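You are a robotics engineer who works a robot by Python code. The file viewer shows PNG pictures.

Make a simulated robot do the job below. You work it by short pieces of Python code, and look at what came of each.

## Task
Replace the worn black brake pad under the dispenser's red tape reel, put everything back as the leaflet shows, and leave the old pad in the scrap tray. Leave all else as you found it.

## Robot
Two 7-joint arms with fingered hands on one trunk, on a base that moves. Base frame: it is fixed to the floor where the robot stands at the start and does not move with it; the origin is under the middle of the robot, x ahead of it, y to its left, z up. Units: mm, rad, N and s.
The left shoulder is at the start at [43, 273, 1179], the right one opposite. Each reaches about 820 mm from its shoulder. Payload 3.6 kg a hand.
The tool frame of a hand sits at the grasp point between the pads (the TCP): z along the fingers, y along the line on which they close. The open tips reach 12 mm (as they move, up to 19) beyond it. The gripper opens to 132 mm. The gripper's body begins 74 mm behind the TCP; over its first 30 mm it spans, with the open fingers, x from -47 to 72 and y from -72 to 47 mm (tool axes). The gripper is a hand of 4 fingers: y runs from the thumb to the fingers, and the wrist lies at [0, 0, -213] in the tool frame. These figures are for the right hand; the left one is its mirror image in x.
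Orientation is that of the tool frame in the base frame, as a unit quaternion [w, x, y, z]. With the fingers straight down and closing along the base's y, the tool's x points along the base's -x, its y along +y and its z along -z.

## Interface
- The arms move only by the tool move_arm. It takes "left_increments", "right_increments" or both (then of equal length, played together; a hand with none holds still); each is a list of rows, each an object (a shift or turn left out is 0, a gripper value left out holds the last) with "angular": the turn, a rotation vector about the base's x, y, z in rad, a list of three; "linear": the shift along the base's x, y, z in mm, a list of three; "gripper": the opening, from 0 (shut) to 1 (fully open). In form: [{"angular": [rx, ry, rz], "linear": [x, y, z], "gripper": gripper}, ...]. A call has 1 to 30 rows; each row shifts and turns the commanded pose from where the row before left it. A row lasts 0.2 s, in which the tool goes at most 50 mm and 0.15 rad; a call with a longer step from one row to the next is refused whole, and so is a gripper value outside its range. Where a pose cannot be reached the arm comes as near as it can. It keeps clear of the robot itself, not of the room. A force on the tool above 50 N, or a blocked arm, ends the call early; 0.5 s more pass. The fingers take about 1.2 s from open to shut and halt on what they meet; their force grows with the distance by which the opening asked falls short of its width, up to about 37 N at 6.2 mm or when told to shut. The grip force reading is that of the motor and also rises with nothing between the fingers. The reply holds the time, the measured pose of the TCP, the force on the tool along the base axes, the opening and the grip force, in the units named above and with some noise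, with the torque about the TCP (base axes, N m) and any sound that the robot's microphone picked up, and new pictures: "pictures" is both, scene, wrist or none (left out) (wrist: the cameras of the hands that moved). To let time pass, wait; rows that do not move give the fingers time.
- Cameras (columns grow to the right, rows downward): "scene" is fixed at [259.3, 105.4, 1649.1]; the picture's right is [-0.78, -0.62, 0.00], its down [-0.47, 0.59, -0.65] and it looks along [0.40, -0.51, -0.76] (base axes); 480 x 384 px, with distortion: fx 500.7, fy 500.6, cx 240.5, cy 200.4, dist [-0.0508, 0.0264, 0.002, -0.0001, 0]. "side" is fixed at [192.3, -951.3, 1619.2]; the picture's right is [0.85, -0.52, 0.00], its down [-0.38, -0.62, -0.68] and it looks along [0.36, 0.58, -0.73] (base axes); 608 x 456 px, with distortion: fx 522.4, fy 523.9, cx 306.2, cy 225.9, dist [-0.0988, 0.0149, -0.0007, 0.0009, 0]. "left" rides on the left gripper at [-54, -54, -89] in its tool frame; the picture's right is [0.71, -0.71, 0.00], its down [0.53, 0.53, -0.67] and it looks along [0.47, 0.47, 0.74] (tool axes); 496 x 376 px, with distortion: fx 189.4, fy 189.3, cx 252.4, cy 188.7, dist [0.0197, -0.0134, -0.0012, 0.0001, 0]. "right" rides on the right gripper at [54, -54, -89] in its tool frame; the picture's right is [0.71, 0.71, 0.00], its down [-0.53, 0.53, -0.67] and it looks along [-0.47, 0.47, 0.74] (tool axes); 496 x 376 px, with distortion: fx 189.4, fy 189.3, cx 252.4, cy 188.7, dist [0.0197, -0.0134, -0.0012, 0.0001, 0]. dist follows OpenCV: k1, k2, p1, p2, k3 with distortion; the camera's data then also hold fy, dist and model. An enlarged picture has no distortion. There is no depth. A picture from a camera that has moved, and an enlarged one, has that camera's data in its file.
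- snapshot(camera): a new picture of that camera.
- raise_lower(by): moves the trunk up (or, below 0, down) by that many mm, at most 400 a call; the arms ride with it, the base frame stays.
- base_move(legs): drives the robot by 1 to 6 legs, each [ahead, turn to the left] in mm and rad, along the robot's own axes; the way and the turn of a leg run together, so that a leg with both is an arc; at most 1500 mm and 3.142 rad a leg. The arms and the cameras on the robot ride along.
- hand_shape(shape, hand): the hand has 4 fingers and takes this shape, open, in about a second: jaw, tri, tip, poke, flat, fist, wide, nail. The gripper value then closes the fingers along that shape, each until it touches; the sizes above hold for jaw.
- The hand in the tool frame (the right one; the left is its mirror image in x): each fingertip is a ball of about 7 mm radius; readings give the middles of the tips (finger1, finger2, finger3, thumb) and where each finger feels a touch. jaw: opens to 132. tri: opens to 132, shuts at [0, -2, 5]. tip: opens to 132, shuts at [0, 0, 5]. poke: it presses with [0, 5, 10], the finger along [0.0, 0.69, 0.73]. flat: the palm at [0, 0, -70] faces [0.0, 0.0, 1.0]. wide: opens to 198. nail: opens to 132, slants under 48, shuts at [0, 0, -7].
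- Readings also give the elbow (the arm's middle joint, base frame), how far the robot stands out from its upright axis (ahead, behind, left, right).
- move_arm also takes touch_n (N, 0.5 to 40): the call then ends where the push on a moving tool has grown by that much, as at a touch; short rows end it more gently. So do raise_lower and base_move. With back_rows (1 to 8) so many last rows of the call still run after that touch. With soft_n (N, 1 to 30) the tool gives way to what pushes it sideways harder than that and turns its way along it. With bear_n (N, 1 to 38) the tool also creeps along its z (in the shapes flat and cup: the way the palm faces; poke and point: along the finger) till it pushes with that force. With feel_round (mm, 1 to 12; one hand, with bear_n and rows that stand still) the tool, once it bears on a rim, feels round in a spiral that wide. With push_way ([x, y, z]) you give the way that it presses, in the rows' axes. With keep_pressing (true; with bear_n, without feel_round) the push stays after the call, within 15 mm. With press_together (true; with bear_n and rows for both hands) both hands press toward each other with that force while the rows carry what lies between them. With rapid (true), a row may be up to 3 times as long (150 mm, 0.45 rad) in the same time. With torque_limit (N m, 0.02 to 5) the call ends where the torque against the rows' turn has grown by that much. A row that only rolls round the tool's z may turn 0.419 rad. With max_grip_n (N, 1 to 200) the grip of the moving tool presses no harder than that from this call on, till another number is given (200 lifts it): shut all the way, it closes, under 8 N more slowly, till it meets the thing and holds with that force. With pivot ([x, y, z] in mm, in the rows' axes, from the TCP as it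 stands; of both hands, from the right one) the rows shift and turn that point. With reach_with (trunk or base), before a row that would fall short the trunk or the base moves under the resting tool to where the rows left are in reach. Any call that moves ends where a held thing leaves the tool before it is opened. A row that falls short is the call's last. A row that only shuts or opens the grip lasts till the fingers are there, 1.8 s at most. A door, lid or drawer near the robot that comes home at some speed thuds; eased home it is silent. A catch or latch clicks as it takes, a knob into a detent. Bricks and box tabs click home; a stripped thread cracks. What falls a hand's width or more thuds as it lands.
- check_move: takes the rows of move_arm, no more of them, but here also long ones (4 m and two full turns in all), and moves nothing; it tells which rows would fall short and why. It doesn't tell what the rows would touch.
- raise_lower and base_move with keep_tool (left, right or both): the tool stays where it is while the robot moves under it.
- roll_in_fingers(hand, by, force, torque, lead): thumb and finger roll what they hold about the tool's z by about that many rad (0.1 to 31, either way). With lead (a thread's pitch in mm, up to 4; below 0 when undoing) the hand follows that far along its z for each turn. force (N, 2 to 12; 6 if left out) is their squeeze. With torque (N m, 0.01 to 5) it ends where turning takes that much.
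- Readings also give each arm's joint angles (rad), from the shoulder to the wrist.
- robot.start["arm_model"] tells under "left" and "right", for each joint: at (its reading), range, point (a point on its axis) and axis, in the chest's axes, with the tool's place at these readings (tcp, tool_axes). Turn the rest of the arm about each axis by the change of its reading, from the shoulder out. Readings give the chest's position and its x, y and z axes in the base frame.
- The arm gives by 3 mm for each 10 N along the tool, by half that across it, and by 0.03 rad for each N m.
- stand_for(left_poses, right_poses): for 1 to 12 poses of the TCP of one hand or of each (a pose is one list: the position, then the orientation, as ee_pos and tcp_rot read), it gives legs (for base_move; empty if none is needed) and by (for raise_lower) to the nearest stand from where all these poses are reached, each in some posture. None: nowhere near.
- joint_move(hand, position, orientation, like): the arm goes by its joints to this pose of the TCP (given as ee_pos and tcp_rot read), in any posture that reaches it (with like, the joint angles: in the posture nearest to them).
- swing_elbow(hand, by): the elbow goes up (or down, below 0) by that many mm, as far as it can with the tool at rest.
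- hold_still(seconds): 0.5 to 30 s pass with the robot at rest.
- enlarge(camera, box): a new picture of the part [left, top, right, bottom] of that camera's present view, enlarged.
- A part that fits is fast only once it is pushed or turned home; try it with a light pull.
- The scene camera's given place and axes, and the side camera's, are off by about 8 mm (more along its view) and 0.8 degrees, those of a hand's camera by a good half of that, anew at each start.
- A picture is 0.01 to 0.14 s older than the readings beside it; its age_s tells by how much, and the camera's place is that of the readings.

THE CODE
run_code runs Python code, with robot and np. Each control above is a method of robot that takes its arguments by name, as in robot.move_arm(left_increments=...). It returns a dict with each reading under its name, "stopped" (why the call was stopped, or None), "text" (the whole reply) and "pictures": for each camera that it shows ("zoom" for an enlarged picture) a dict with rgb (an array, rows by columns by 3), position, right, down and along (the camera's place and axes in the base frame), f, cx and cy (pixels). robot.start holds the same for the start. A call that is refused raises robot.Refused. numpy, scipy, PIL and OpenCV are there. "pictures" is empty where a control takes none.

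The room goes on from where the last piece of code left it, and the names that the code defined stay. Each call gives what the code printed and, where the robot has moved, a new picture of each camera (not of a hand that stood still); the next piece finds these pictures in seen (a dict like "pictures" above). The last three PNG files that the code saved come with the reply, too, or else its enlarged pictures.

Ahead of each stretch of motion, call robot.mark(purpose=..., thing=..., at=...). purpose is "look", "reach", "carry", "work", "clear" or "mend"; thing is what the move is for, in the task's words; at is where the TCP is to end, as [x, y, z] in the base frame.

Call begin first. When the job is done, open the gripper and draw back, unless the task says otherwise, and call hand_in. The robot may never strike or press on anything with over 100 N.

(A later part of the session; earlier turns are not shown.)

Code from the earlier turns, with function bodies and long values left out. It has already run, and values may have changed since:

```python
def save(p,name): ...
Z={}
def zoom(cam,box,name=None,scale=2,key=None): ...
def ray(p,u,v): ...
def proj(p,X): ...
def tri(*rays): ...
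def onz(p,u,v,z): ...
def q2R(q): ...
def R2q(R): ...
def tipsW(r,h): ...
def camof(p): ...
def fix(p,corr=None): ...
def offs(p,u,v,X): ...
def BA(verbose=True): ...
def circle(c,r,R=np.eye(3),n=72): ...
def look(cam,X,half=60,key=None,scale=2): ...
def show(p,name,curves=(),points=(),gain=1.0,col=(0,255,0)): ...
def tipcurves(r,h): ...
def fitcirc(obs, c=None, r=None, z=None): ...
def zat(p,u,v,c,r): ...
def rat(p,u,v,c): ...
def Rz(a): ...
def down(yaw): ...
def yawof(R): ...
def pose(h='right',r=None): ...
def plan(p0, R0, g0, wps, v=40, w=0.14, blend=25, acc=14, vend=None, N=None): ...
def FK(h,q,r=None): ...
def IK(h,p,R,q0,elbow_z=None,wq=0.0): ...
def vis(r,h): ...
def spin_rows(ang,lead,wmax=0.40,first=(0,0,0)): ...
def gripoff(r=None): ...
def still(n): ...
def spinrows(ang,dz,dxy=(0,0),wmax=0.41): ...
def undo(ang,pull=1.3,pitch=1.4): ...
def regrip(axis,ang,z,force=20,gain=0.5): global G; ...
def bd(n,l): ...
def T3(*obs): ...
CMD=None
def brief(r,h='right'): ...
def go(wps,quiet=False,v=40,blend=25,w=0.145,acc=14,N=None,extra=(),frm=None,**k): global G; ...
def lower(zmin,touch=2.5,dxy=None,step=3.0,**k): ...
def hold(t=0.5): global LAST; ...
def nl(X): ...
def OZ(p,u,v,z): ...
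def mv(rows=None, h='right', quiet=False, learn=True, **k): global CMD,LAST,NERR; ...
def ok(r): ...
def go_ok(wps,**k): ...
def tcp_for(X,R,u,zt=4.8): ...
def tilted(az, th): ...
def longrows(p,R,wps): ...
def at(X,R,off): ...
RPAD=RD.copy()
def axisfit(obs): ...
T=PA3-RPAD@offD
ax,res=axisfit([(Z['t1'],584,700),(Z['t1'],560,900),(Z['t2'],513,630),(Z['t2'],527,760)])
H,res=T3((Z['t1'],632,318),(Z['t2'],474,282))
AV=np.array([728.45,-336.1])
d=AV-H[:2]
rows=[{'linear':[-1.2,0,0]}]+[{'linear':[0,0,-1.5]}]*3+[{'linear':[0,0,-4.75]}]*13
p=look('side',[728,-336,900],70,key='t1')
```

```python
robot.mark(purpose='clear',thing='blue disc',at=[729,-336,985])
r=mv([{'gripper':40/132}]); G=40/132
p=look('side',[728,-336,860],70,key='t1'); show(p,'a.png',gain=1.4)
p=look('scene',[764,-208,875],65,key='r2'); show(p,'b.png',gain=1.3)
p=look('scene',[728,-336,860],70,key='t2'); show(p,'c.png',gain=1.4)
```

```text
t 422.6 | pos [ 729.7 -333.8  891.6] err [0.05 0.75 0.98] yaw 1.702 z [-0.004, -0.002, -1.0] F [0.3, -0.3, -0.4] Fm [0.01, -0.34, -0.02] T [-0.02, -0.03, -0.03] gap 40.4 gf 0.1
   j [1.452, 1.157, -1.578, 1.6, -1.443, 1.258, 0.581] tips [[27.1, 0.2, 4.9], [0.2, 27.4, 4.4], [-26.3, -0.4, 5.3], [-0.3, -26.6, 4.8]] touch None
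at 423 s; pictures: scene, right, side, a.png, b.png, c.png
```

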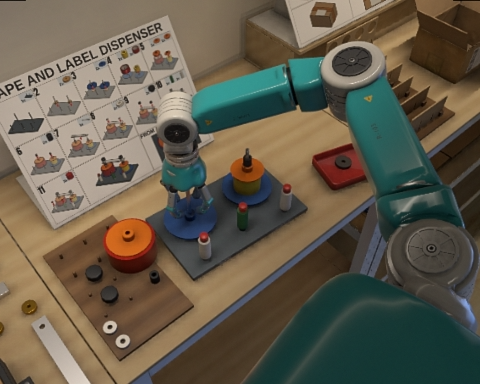

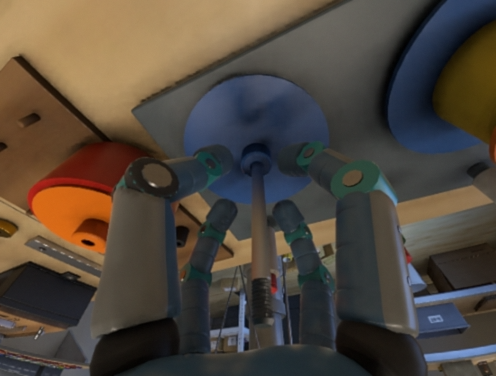

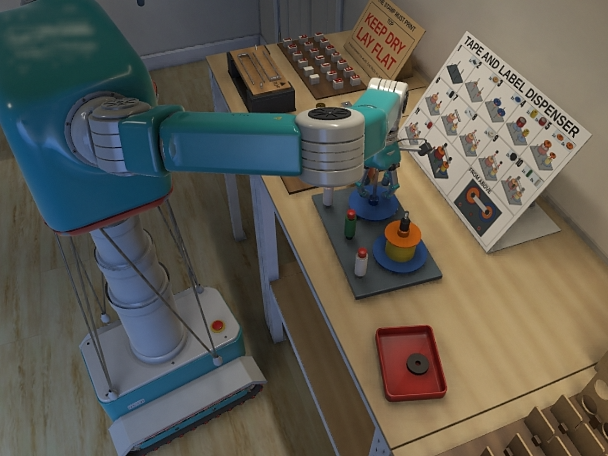

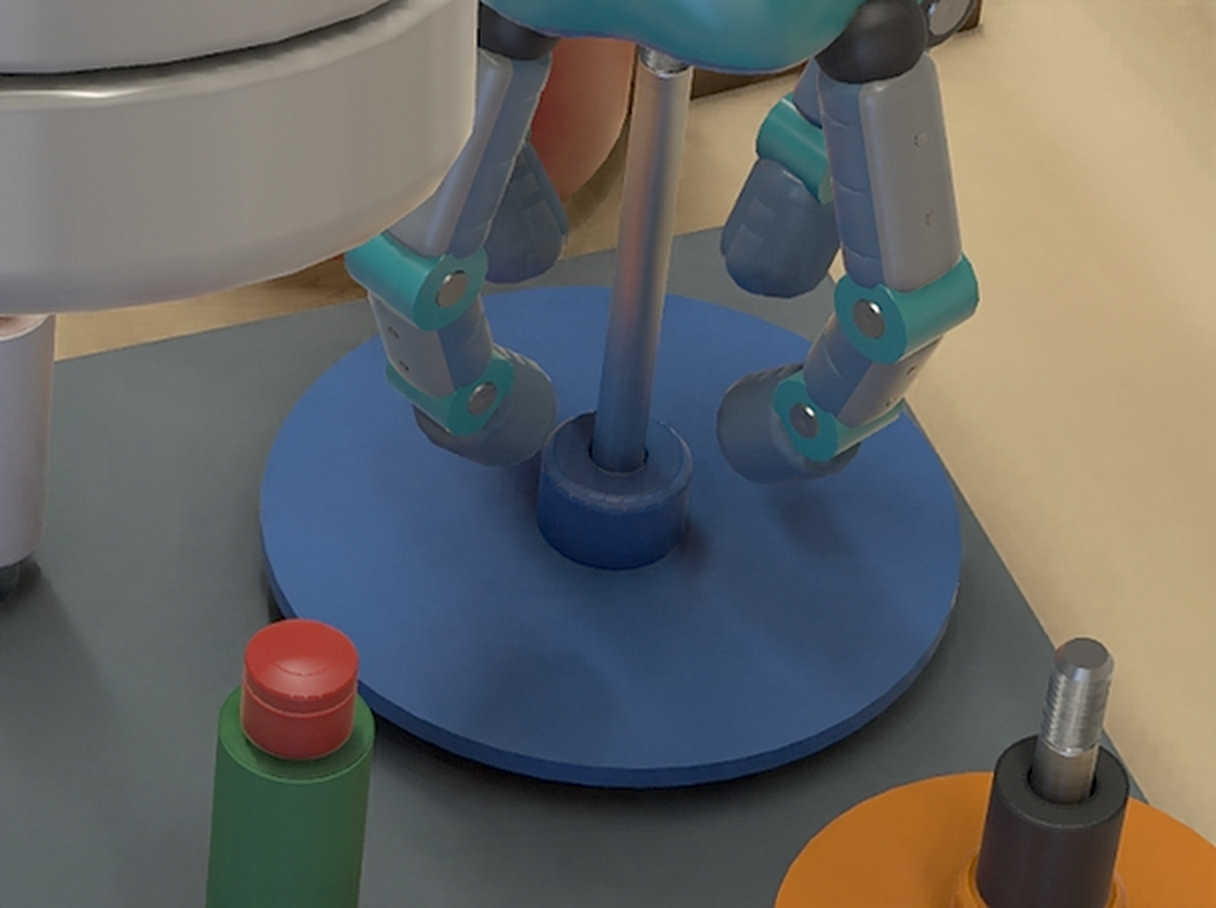

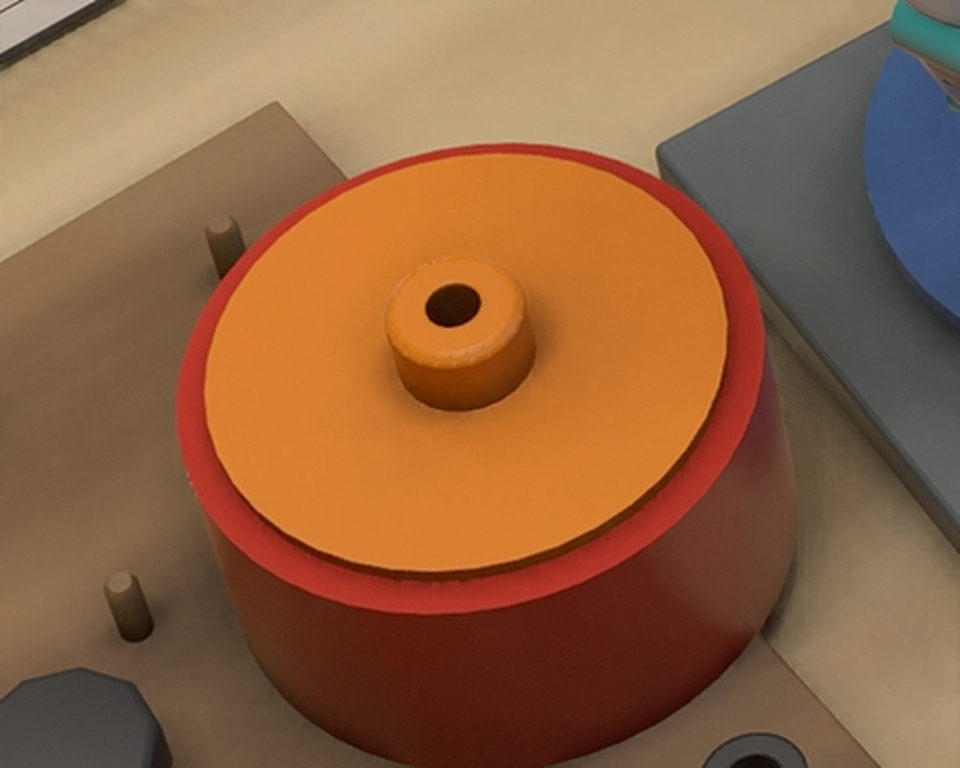

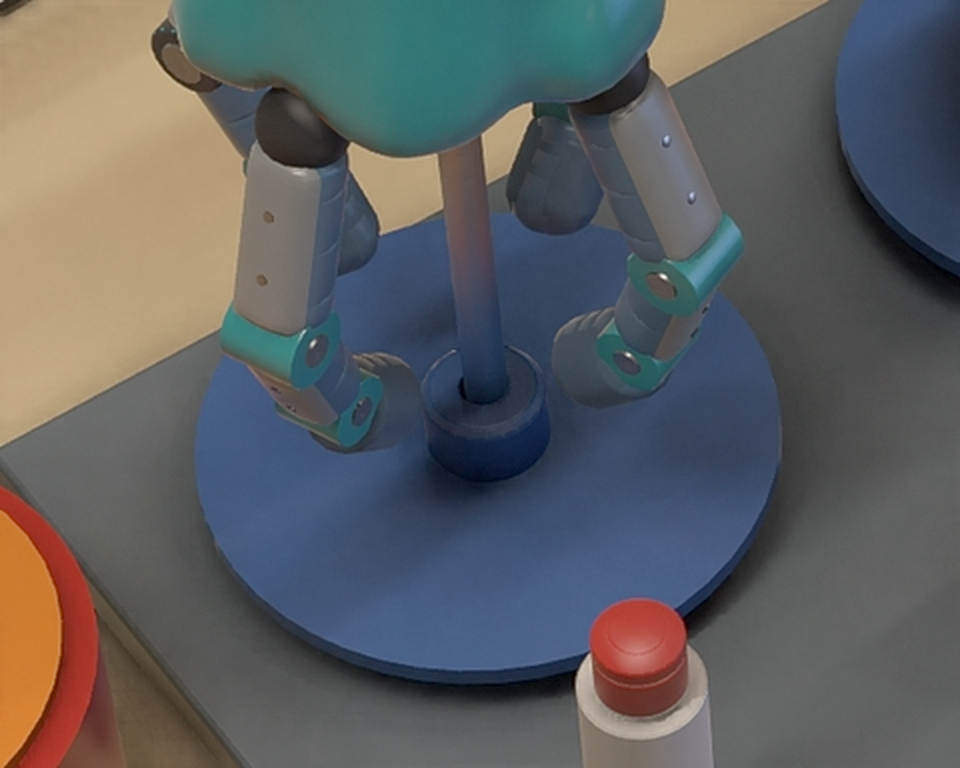

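```python
print('hub top',T3((Z['t1'],618,454),(Z['t2'],483,385)))
Hc=OZ(Z['r2'],453,304,891.8); print('cap hole',Hc)
Cr=fitcirc([(Z['r2'],177,405),(Z['r2'],765,325),(Z['r2'],520,143),(Z['r2'],430,614),(Z['r2'],250,565),(Z['r2'],680,520),(Z['r2'],700,205),(Z['r2'],280,220)],z=875.2); print('reel',Cr)
Xr=Cr[0]
robot.mark(purpose='reach',thing='red tape reel',at=[Xr[0],Xr[1],871.5])
wps=[([729,-335,990],None,70/132),([Xr[0]-4,Xr[1]-15,985],None,116/132),([Xr[0],Xr[1],925],RPAD,118/132),([Xr[0],Xr[1],895],RPAD,118/132,20)]
rows=plan(*CMD,G,wps,v=40,blend=[15,40,10],w=0.145,acc=14)
c=robot.check_move(right_increments=rows[:30]); print(len(rows),c['text'][:130].split('\n')[0])
if c['text'].startswith('every row'):
    go_ok(wps,v=40,blend=[15,40,10])
    p=look('side',[764,-208,880],85,key='r1b'); show(p,'a.png',gain=1.4)
    p=look('scene',[764,-208,880],85,key='r2b'); show(p,'b.png',gain=1.4)
```

```text
hub top (array([ 728.86, -335.66,  860.35]), [0.1, 0.1])
cap hole [ 768.92 -209.61  891.8 ]
reel (array([ 767.63, -208.8 ,  875.2 ]), np.float64(48.79), array([-0.5,  0. , -0.1, -0.3,  0.6, -0. ,  0.1,  0.2]))
11 every row is in reach
t 425.2 | pos [ 766.9 -209.5  895.6] err [-0.48 -0.46  0.4 ] yaw 1.700 z [0.003, 0.0, -1.0] F [-0.4, -0.2, 0.6] Fm None T [0.01, -0.01, -0.01] gap 116.5 gf 0.1
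   j [1.534, 0.82, -1.56, 1.403, -1.435, 1.306, 0.738] tips [[65.2, -0.3, 6.6], [-0.2, 64.5, 5.5], [-66.3, -0.1, 5.2], [-0.3, -66.3, 5.7]] touch None
at 425 s; pictures: scene, right, side, a.png, b.png
```

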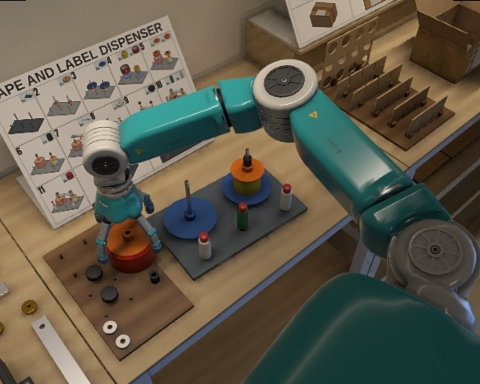

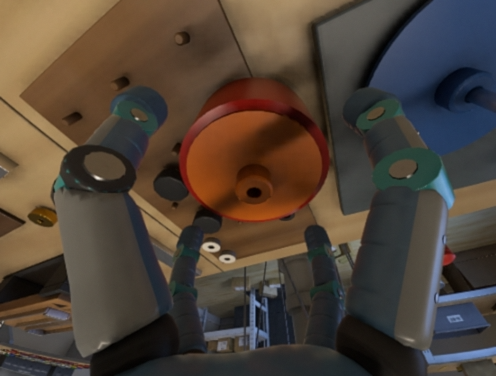

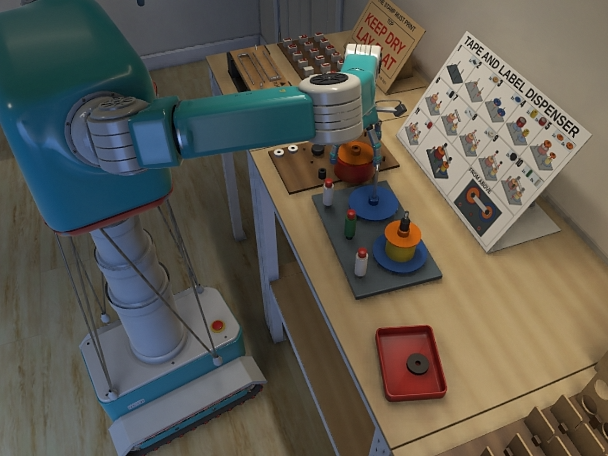

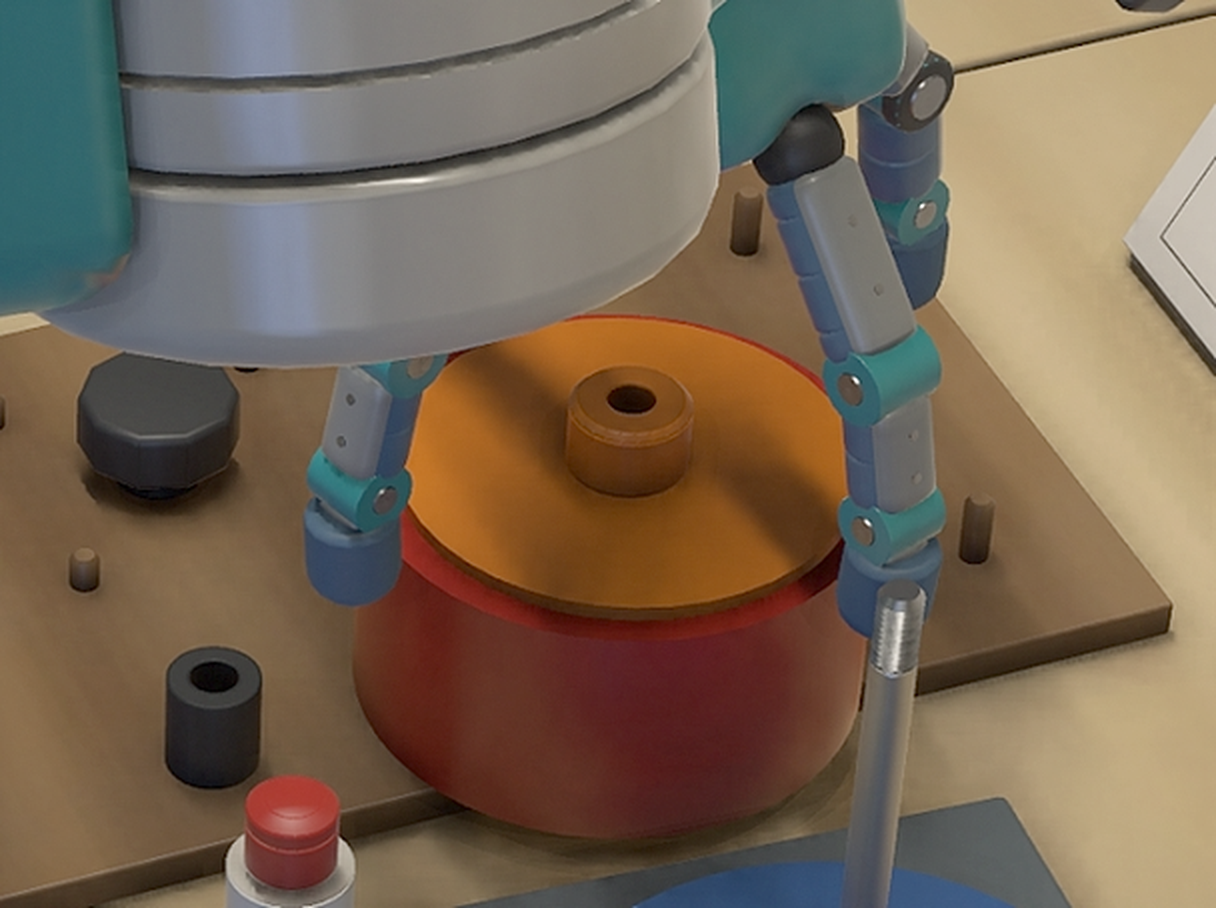

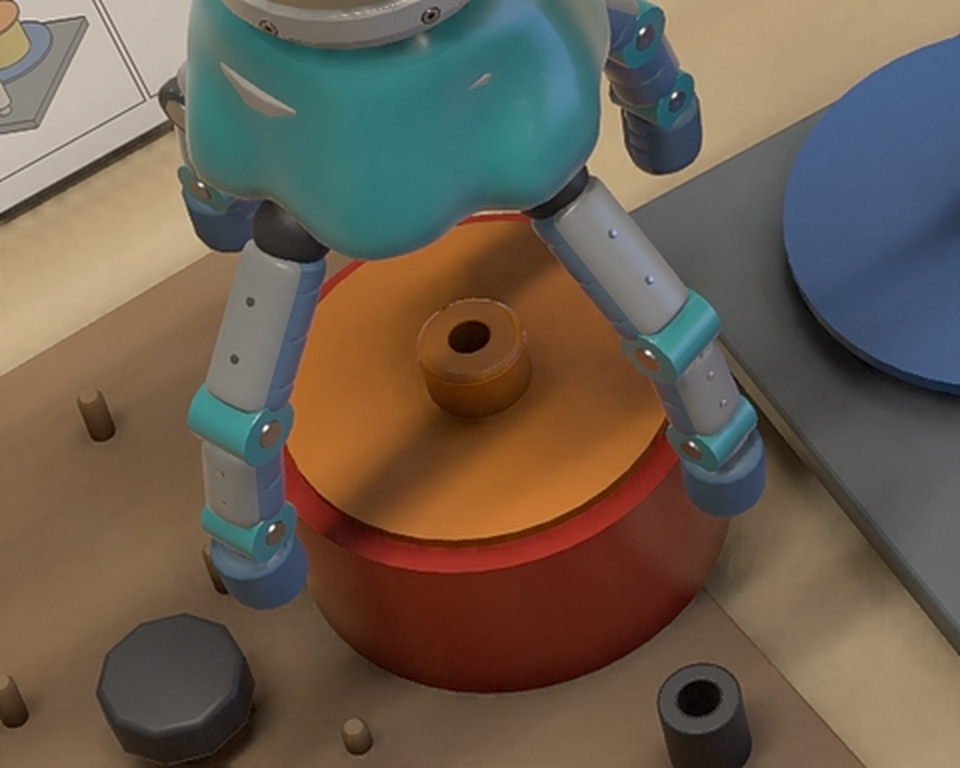

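```python
Hc,res=T3((Z['r1b'],631,398),(Z['r2b'],469,336)); print(Hc,res)
fitcirc.z0=875
Cr=fitcirc([(Z['r2'],177,405),(Z['r2'],765,325),(Z['r2'],520,143),(Z['r2'],430,614),(Z['r2'],250,565),(Z['r2'],680,520),(Z['r2'],700,205),(Z['r2'],280,220),(Z['r1b'],640,638),(Z['r1b'],500,615),(Z['r1b'],780,612),(Z['r1b'],690,320)]); print('reel',Cr)
Xr=Cr[0]
r=lower(871.5,touch=3,dxy=Xr[:2]-CMD[0][:2],step=5)
r=mv([{'gripper':0.0},{}],max_grip_n=22); G=0.0
print(gripoff())
p=look('side',[766,-208,885],60,key='r1'); show(p,'a.png',gain=1.4)
p=look('scene',[766,-208,885],60,key='r2c'); show(p,'b.png',gain=1.4)
```

```text
[ 767.67 -208.8   893.59] [0.0, 0.0]
reel (array([ 766.64, -208.15,  876.82]), np.float64(48.63), array([-0.5,  0.1, -0.1, -0.2,  0.7,  0.1,  0.1,  0.1, -0.3, -0.4,  0.4, -0.2]))
t 426.6 | pos [ 766.1 -208.2  870.5] err [-0.4  -0.04 -0.45] yaw 1.700 z [0.003, 0.0, -1.0] F [0.8, -0.3, -0.2] Fm None T [-0.01, -0.02, 0.0] gap 116.5 gf 0.1
   j [1.496, 0.799, -1.574, 1.389, -1.463, 1.269, 0.74] tips [[65.2, -0.3, 6.6], [-0.2, 64.5, 5.5], [-66.3, -0.1, 5.2], [-0.3, -66.3, 5.7]] touch None
t 428.6 | pos [ 766.2 -208.2  870.9] err [-0.3  -0.04 -0.05] yaw 1.700 z [0.006, -0.002, -1.0] F [-0.8, -0.7, -0.1] Fm [-0.07, -0.09, -0.02] T [0.0, -0.03, -0.04] gap 88.2 gf 22.1
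   j [1.496, 0.799, -1.574, 1.391, -1.464, 1.267, 0.742] tips [[50.2, 0.2, 5.4], [0.2, 49.7, 5.0], [-53.0, 0.0, 5.6], [0.7, -53.8, 5.8]] touch [[46.4, -1.4, 5.3], [-1.3, 47.2, 5.4], [-49.9, -1.2, 4.7], [-0.8, -49.8, 4.0]]
[-1.4  -2.05  0.  ]
at 429 s; pictures: scene, right, side, a.png, b.png
```

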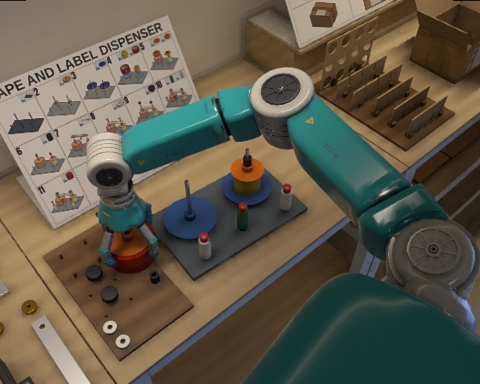

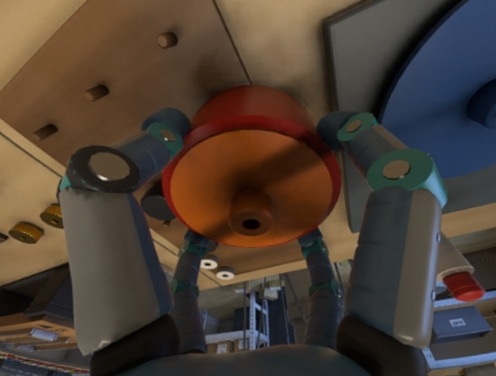

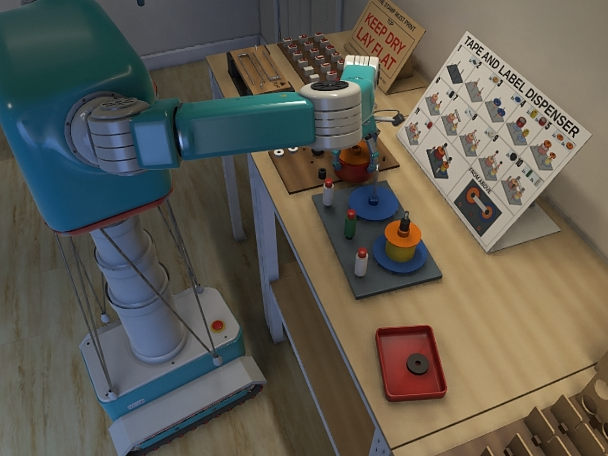

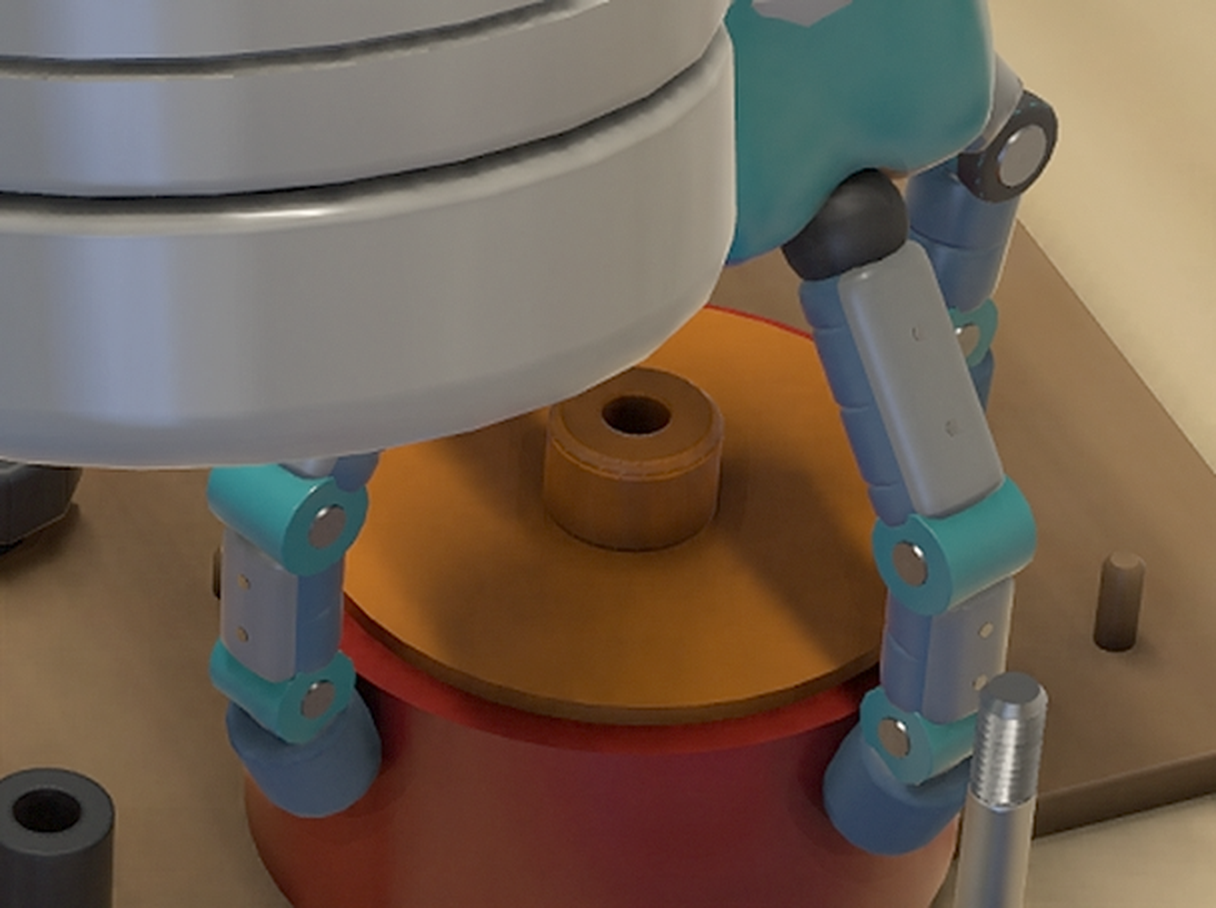

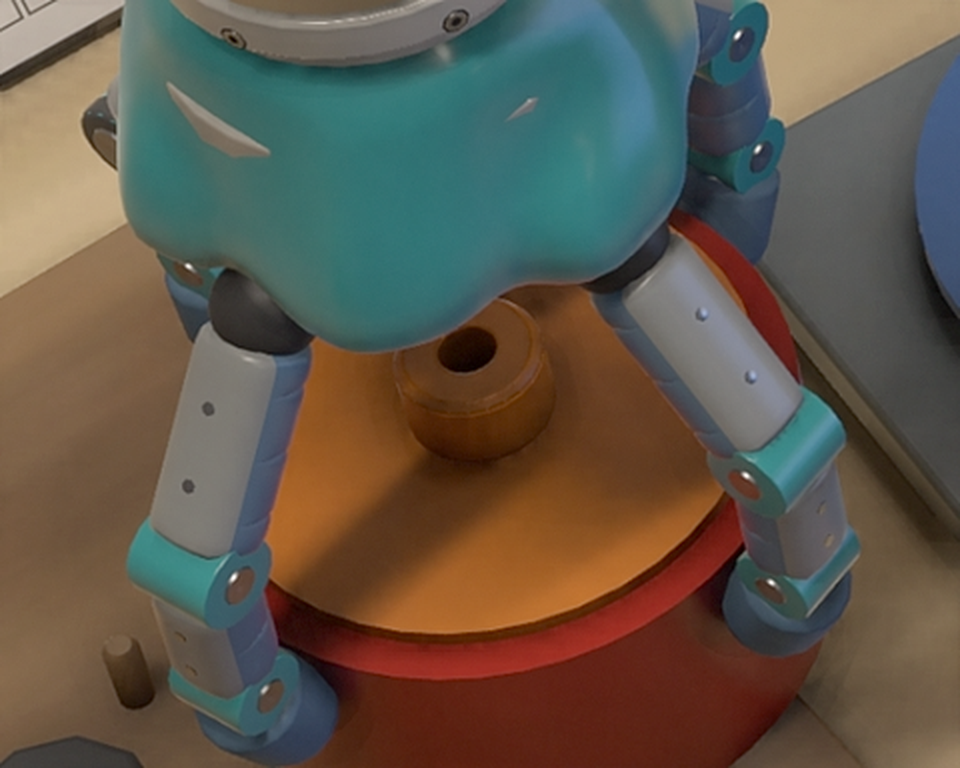

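```python
Hc,res=T3((Z['r1'],636,414),(Z['r2c'],467,349)); p,R=pose(); print(Hc,res,R.T@(Hc-p))
offC=R.T@(Hc-p); offC[2]=0
T=np.array([728.45,-336.0,0])-RPAD@offC
robot.mark(purpose='carry',thing='red tape reel with its orange cap',at=[T[0],T[1],890])
wps=[(CMD[0]+[0,0,22],None,None,10),(CMD[0]+[0,0,150],None,None),([T[0],T[1],1022],RPAD,None),([T[0],T[1],972],RPAD,None,10)]
go(wps,v=30,blend=[8,30,14],acc=7,extra=[{},{}])
p=look('side',[728,-336,965],70,key='t1'); show(p,'a.png',gain=1.4)
p=look('scene',[728,-336,965],70,key='t2'); show(p,'b.png',gain=1.4)
p=zoom('right',[203,175,303,255],'c.png',key='t3')
```

```text
[ 768.71 -208.01  893.2 ] [0.0, 0.0] [  0.21  -2.64 -22.28]
t 433.3 | pos [ 724.9 -335.2  970.7] err [-0.73  0.75 -1.04] yaw 1.700 z [0.003, 0.0, -1.0] F [-0.9, 0.5, -1.6] Fm [0.0, -0.12, -1.63] T [-0.03, -0.01, -0.01] gap 88.2 gf 22.3
   j [1.58, 1.236, -1.525, 1.642, -1.358, 1.403, 0.571] tips [[50.2, 0.2, 5.4], [0.2, 49.7, 5.0], [-53.0, 0.0, 5.6], [0.7, -53.8, 5.8]] touch [[46.7, -0.8, 5.2], [-0.9, 47.8, 5.7], [-50.7, -1.0, 5.3], [-2.0, -50.1, 3.1]]
at 433 s; pictures: scene, right, side, a.png, b.png, c.png
```

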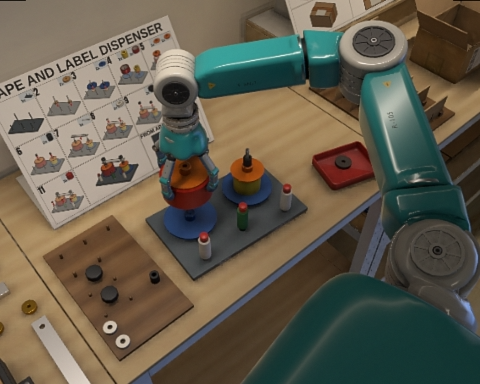

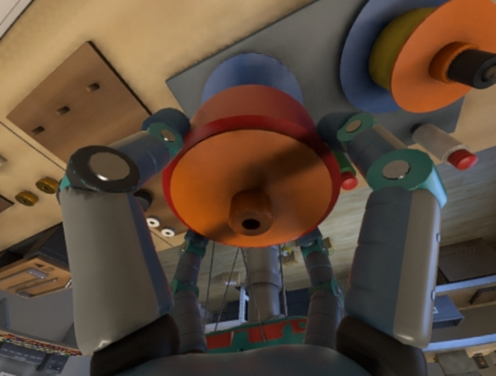

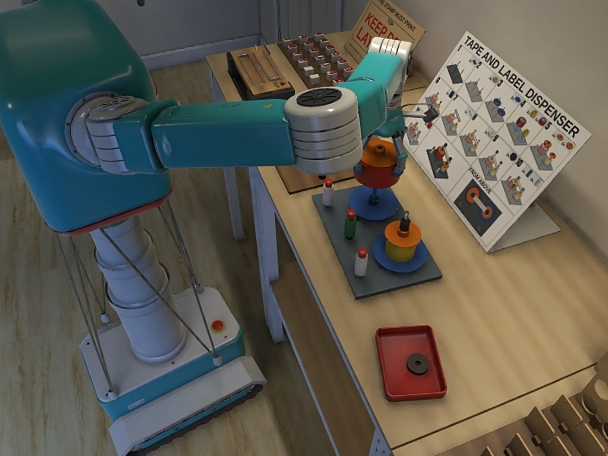

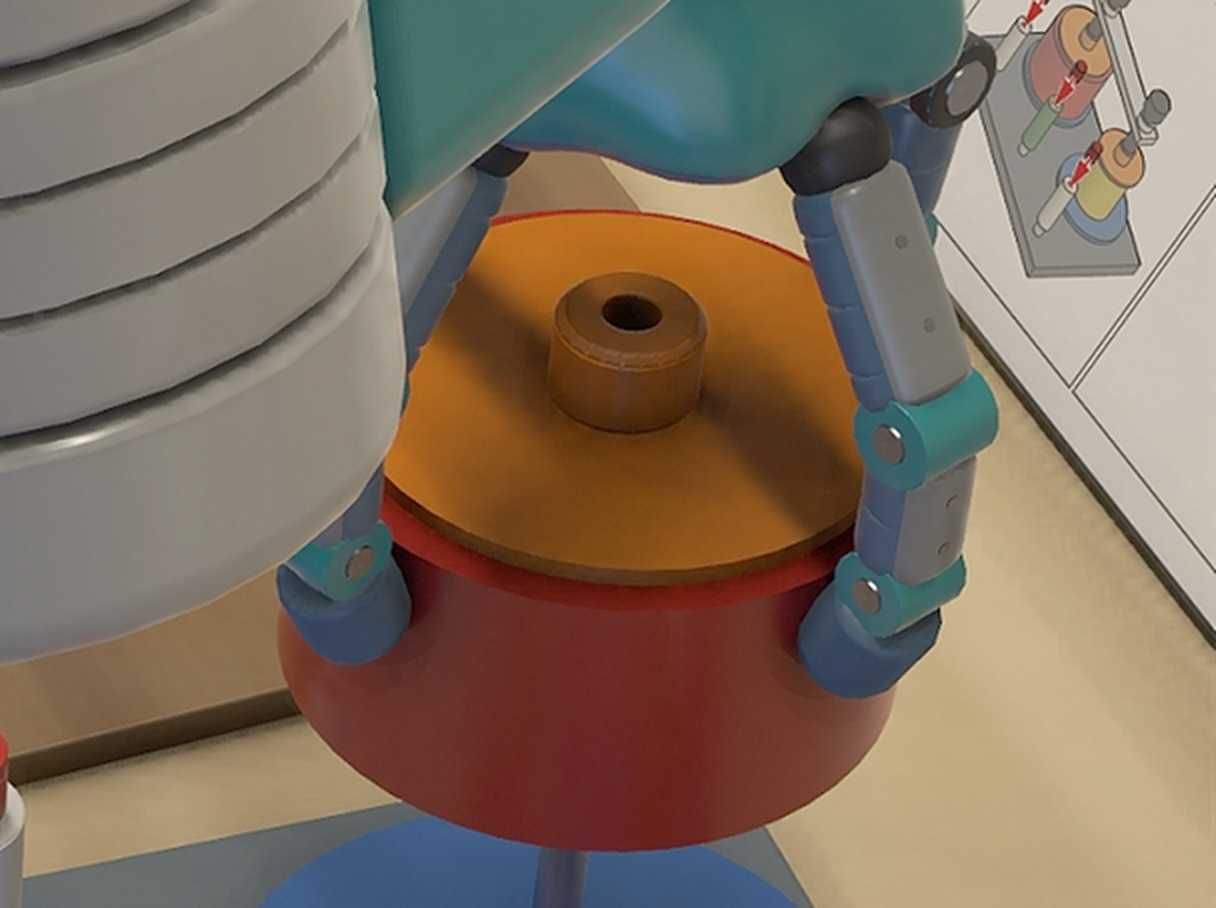

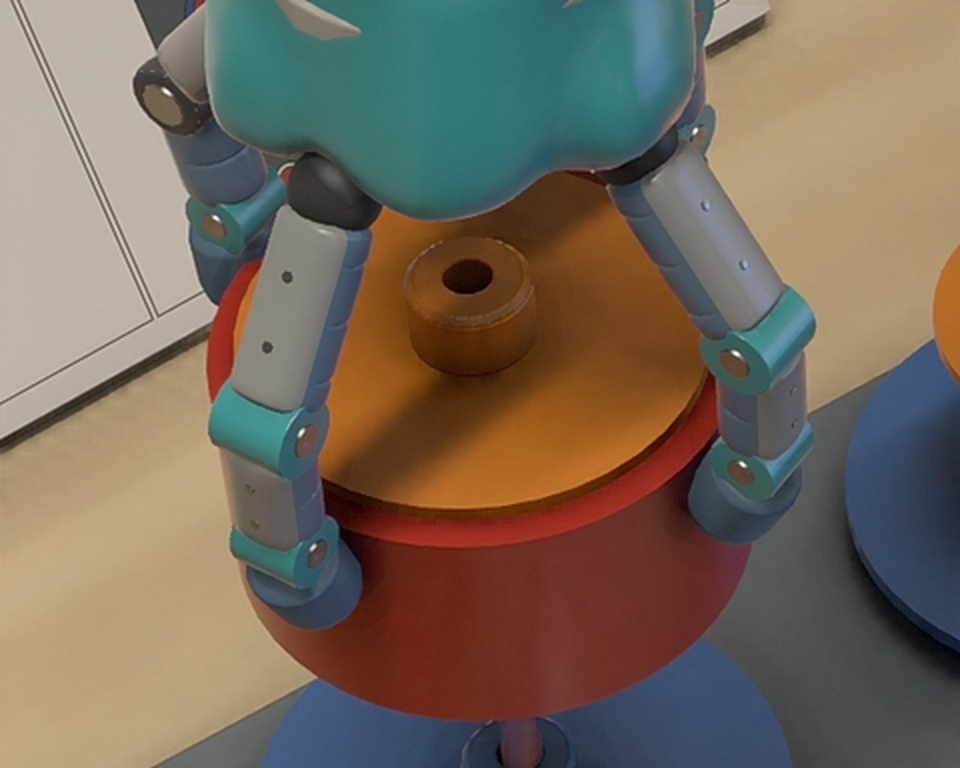

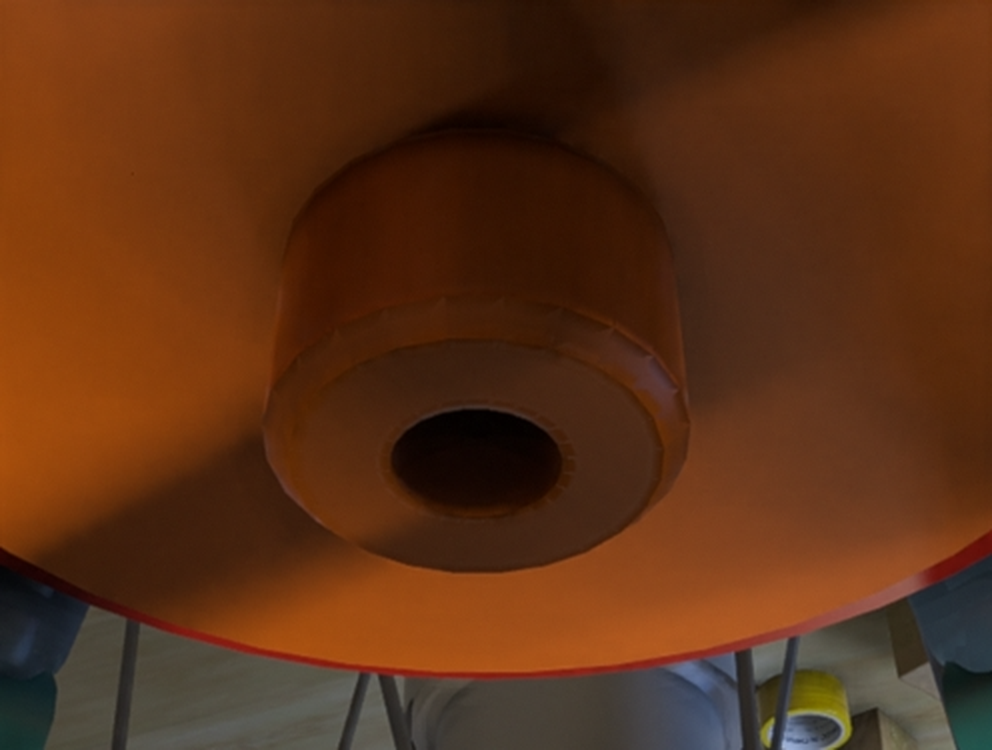

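```python
H,res=T3((Z['t1'],631,312),(Z['t2'],467,276)); print(H,res)
d=AV-H[:2]; print('vision says',d,'| CMD says',(T-CMD[0])[:2], 'pose says',(T-pose()[0])[:2])
```

```text
[ 728.48 -335.72  994.28] [0.2, 0.2]
vision says [-0.03 -0.38] | CMD says [ 0.18 -0.19] pose says [ 0.91 -0.93]
at 433 s; pictures: none, as the robot has not moved
```

```python
rows=[{'linear':[0.1,-0.3,-3]}]+[{'linear':[0,0,-3]}]*14
r=mv(rows,touch_n=5)
p=look('side',[728,-336,940],70,key='t1'); show(p,'a.png',gain=1.4)
p=look('scene',[728,-336,940],70,key='t2'); show(p,'b.png',gain=1.4)
```

```text
t 436.8 | pos [ 724.8 -337.6  926.1] err [-0.77 -1.13 -0.53] yaw 1.700 z [0.003, 0.0, -1.0] F [-0.7, 0.0, -1.9] Fm None T [0.01, -0.03, -0.01] gap 88.1 gf 21.8
   j [1.501, 1.21, -1.546, 1.646, -1.414, 1.319, 0.585] tips [[50.2, 0.2, 5.4], [0.2, 49.7, 5.0], [-53.0, 0.0, 5.6], [0.7, -53.8, 5.8]] touch [[47.5, -1.5, 5.2], [-1.1, 46.8, 5.1], [-49.0, -1.5, 5.3], [-0.8, -50.4, 3.3]]
at 437 s; pictures: scene, right, side, a.png, b.png
```

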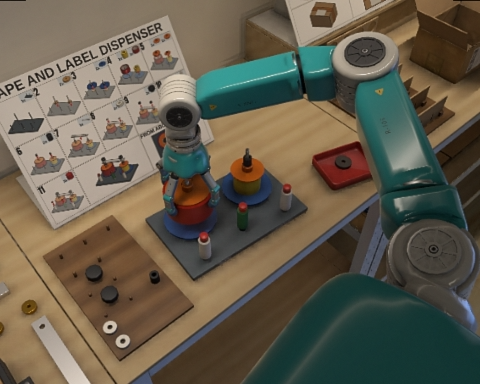

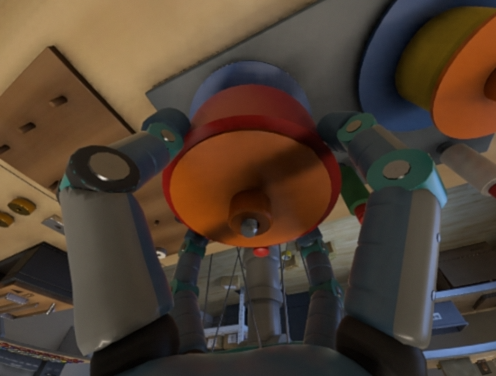

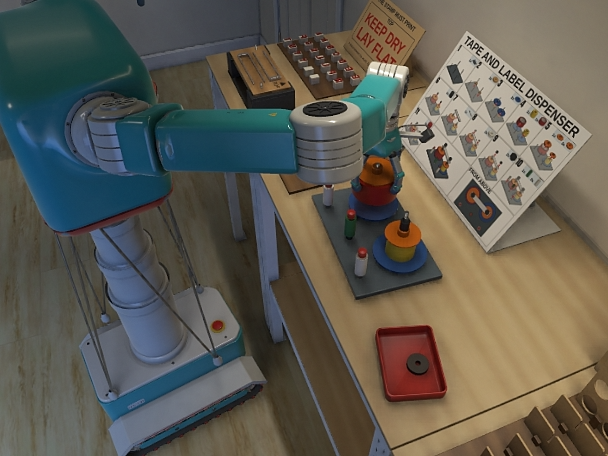

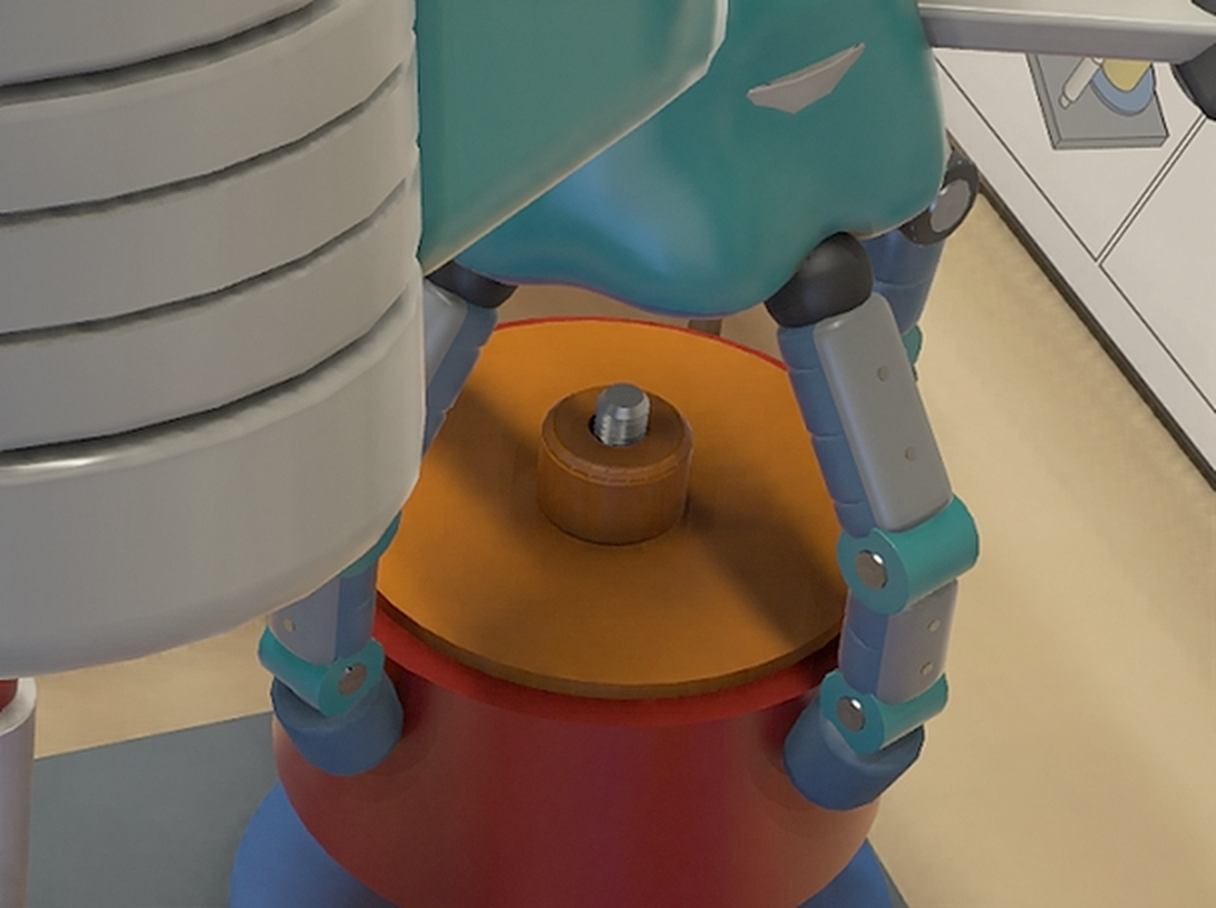

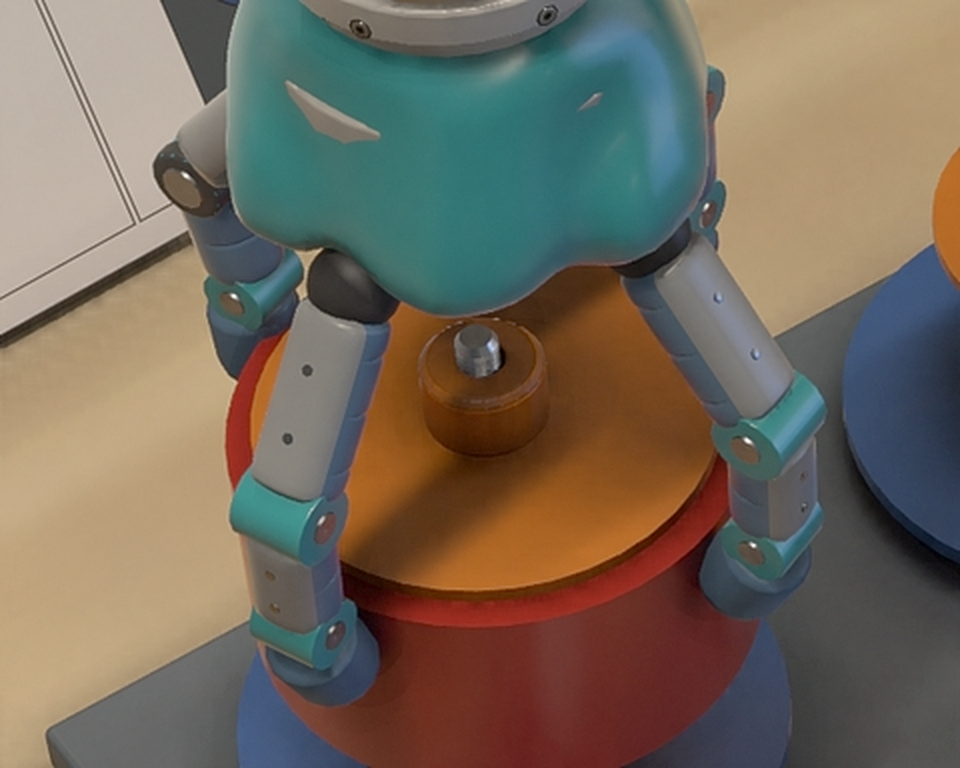

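```python
rows=[{'linear':[0.6,0.4,-4]},{'linear':[0.5,0.3,-4]}]+[{'linear':[0,0,-4]}]*2+[{'linear':[0,0,-2.3]}]*10
r=mv(rows,touch_n=3.5)
p=look('side',[728,-336,890],80,key='t1'); show(p,'a.png',gain=1.4)
p=look('scene',[728,-336,890],80,key='t2'); show(p,'b.png',gain=1.4)
```

```text
t 440.3 | pos [ 724.5 -340.8  888.9] err [0. 0. 0.] yaw 1.700 z [-0.002, -0.009, -1.0] F [-4.5, -8.9, 2.4] Fm None T [-0.1, 0.09, 0.03] gap 82.7 gf 22.1
   j [1.436, 1.176, -1.566, 1.623, -1.461, 1.262, 0.59] tips [[42.1, 0.6, 5.4], [-0.3, 42.1, 5.1], [-53.0, 0.0, 5.6], [0.7, -53.8, 5.8]] touch [[42.1, -0.4, 6.0], [-0.5, 41.7, 5.9], [-53.1, 0.3, 4.9], [0.2, -52.9, 4.8]]
   STOP stopped in row 14 (right hand): the force on the tool changed by as much as was asked; the commanded pose now lies on the row's line, as far along as the tool got
at 440 s; pictures: scene, right, side, a.png, b.png
```

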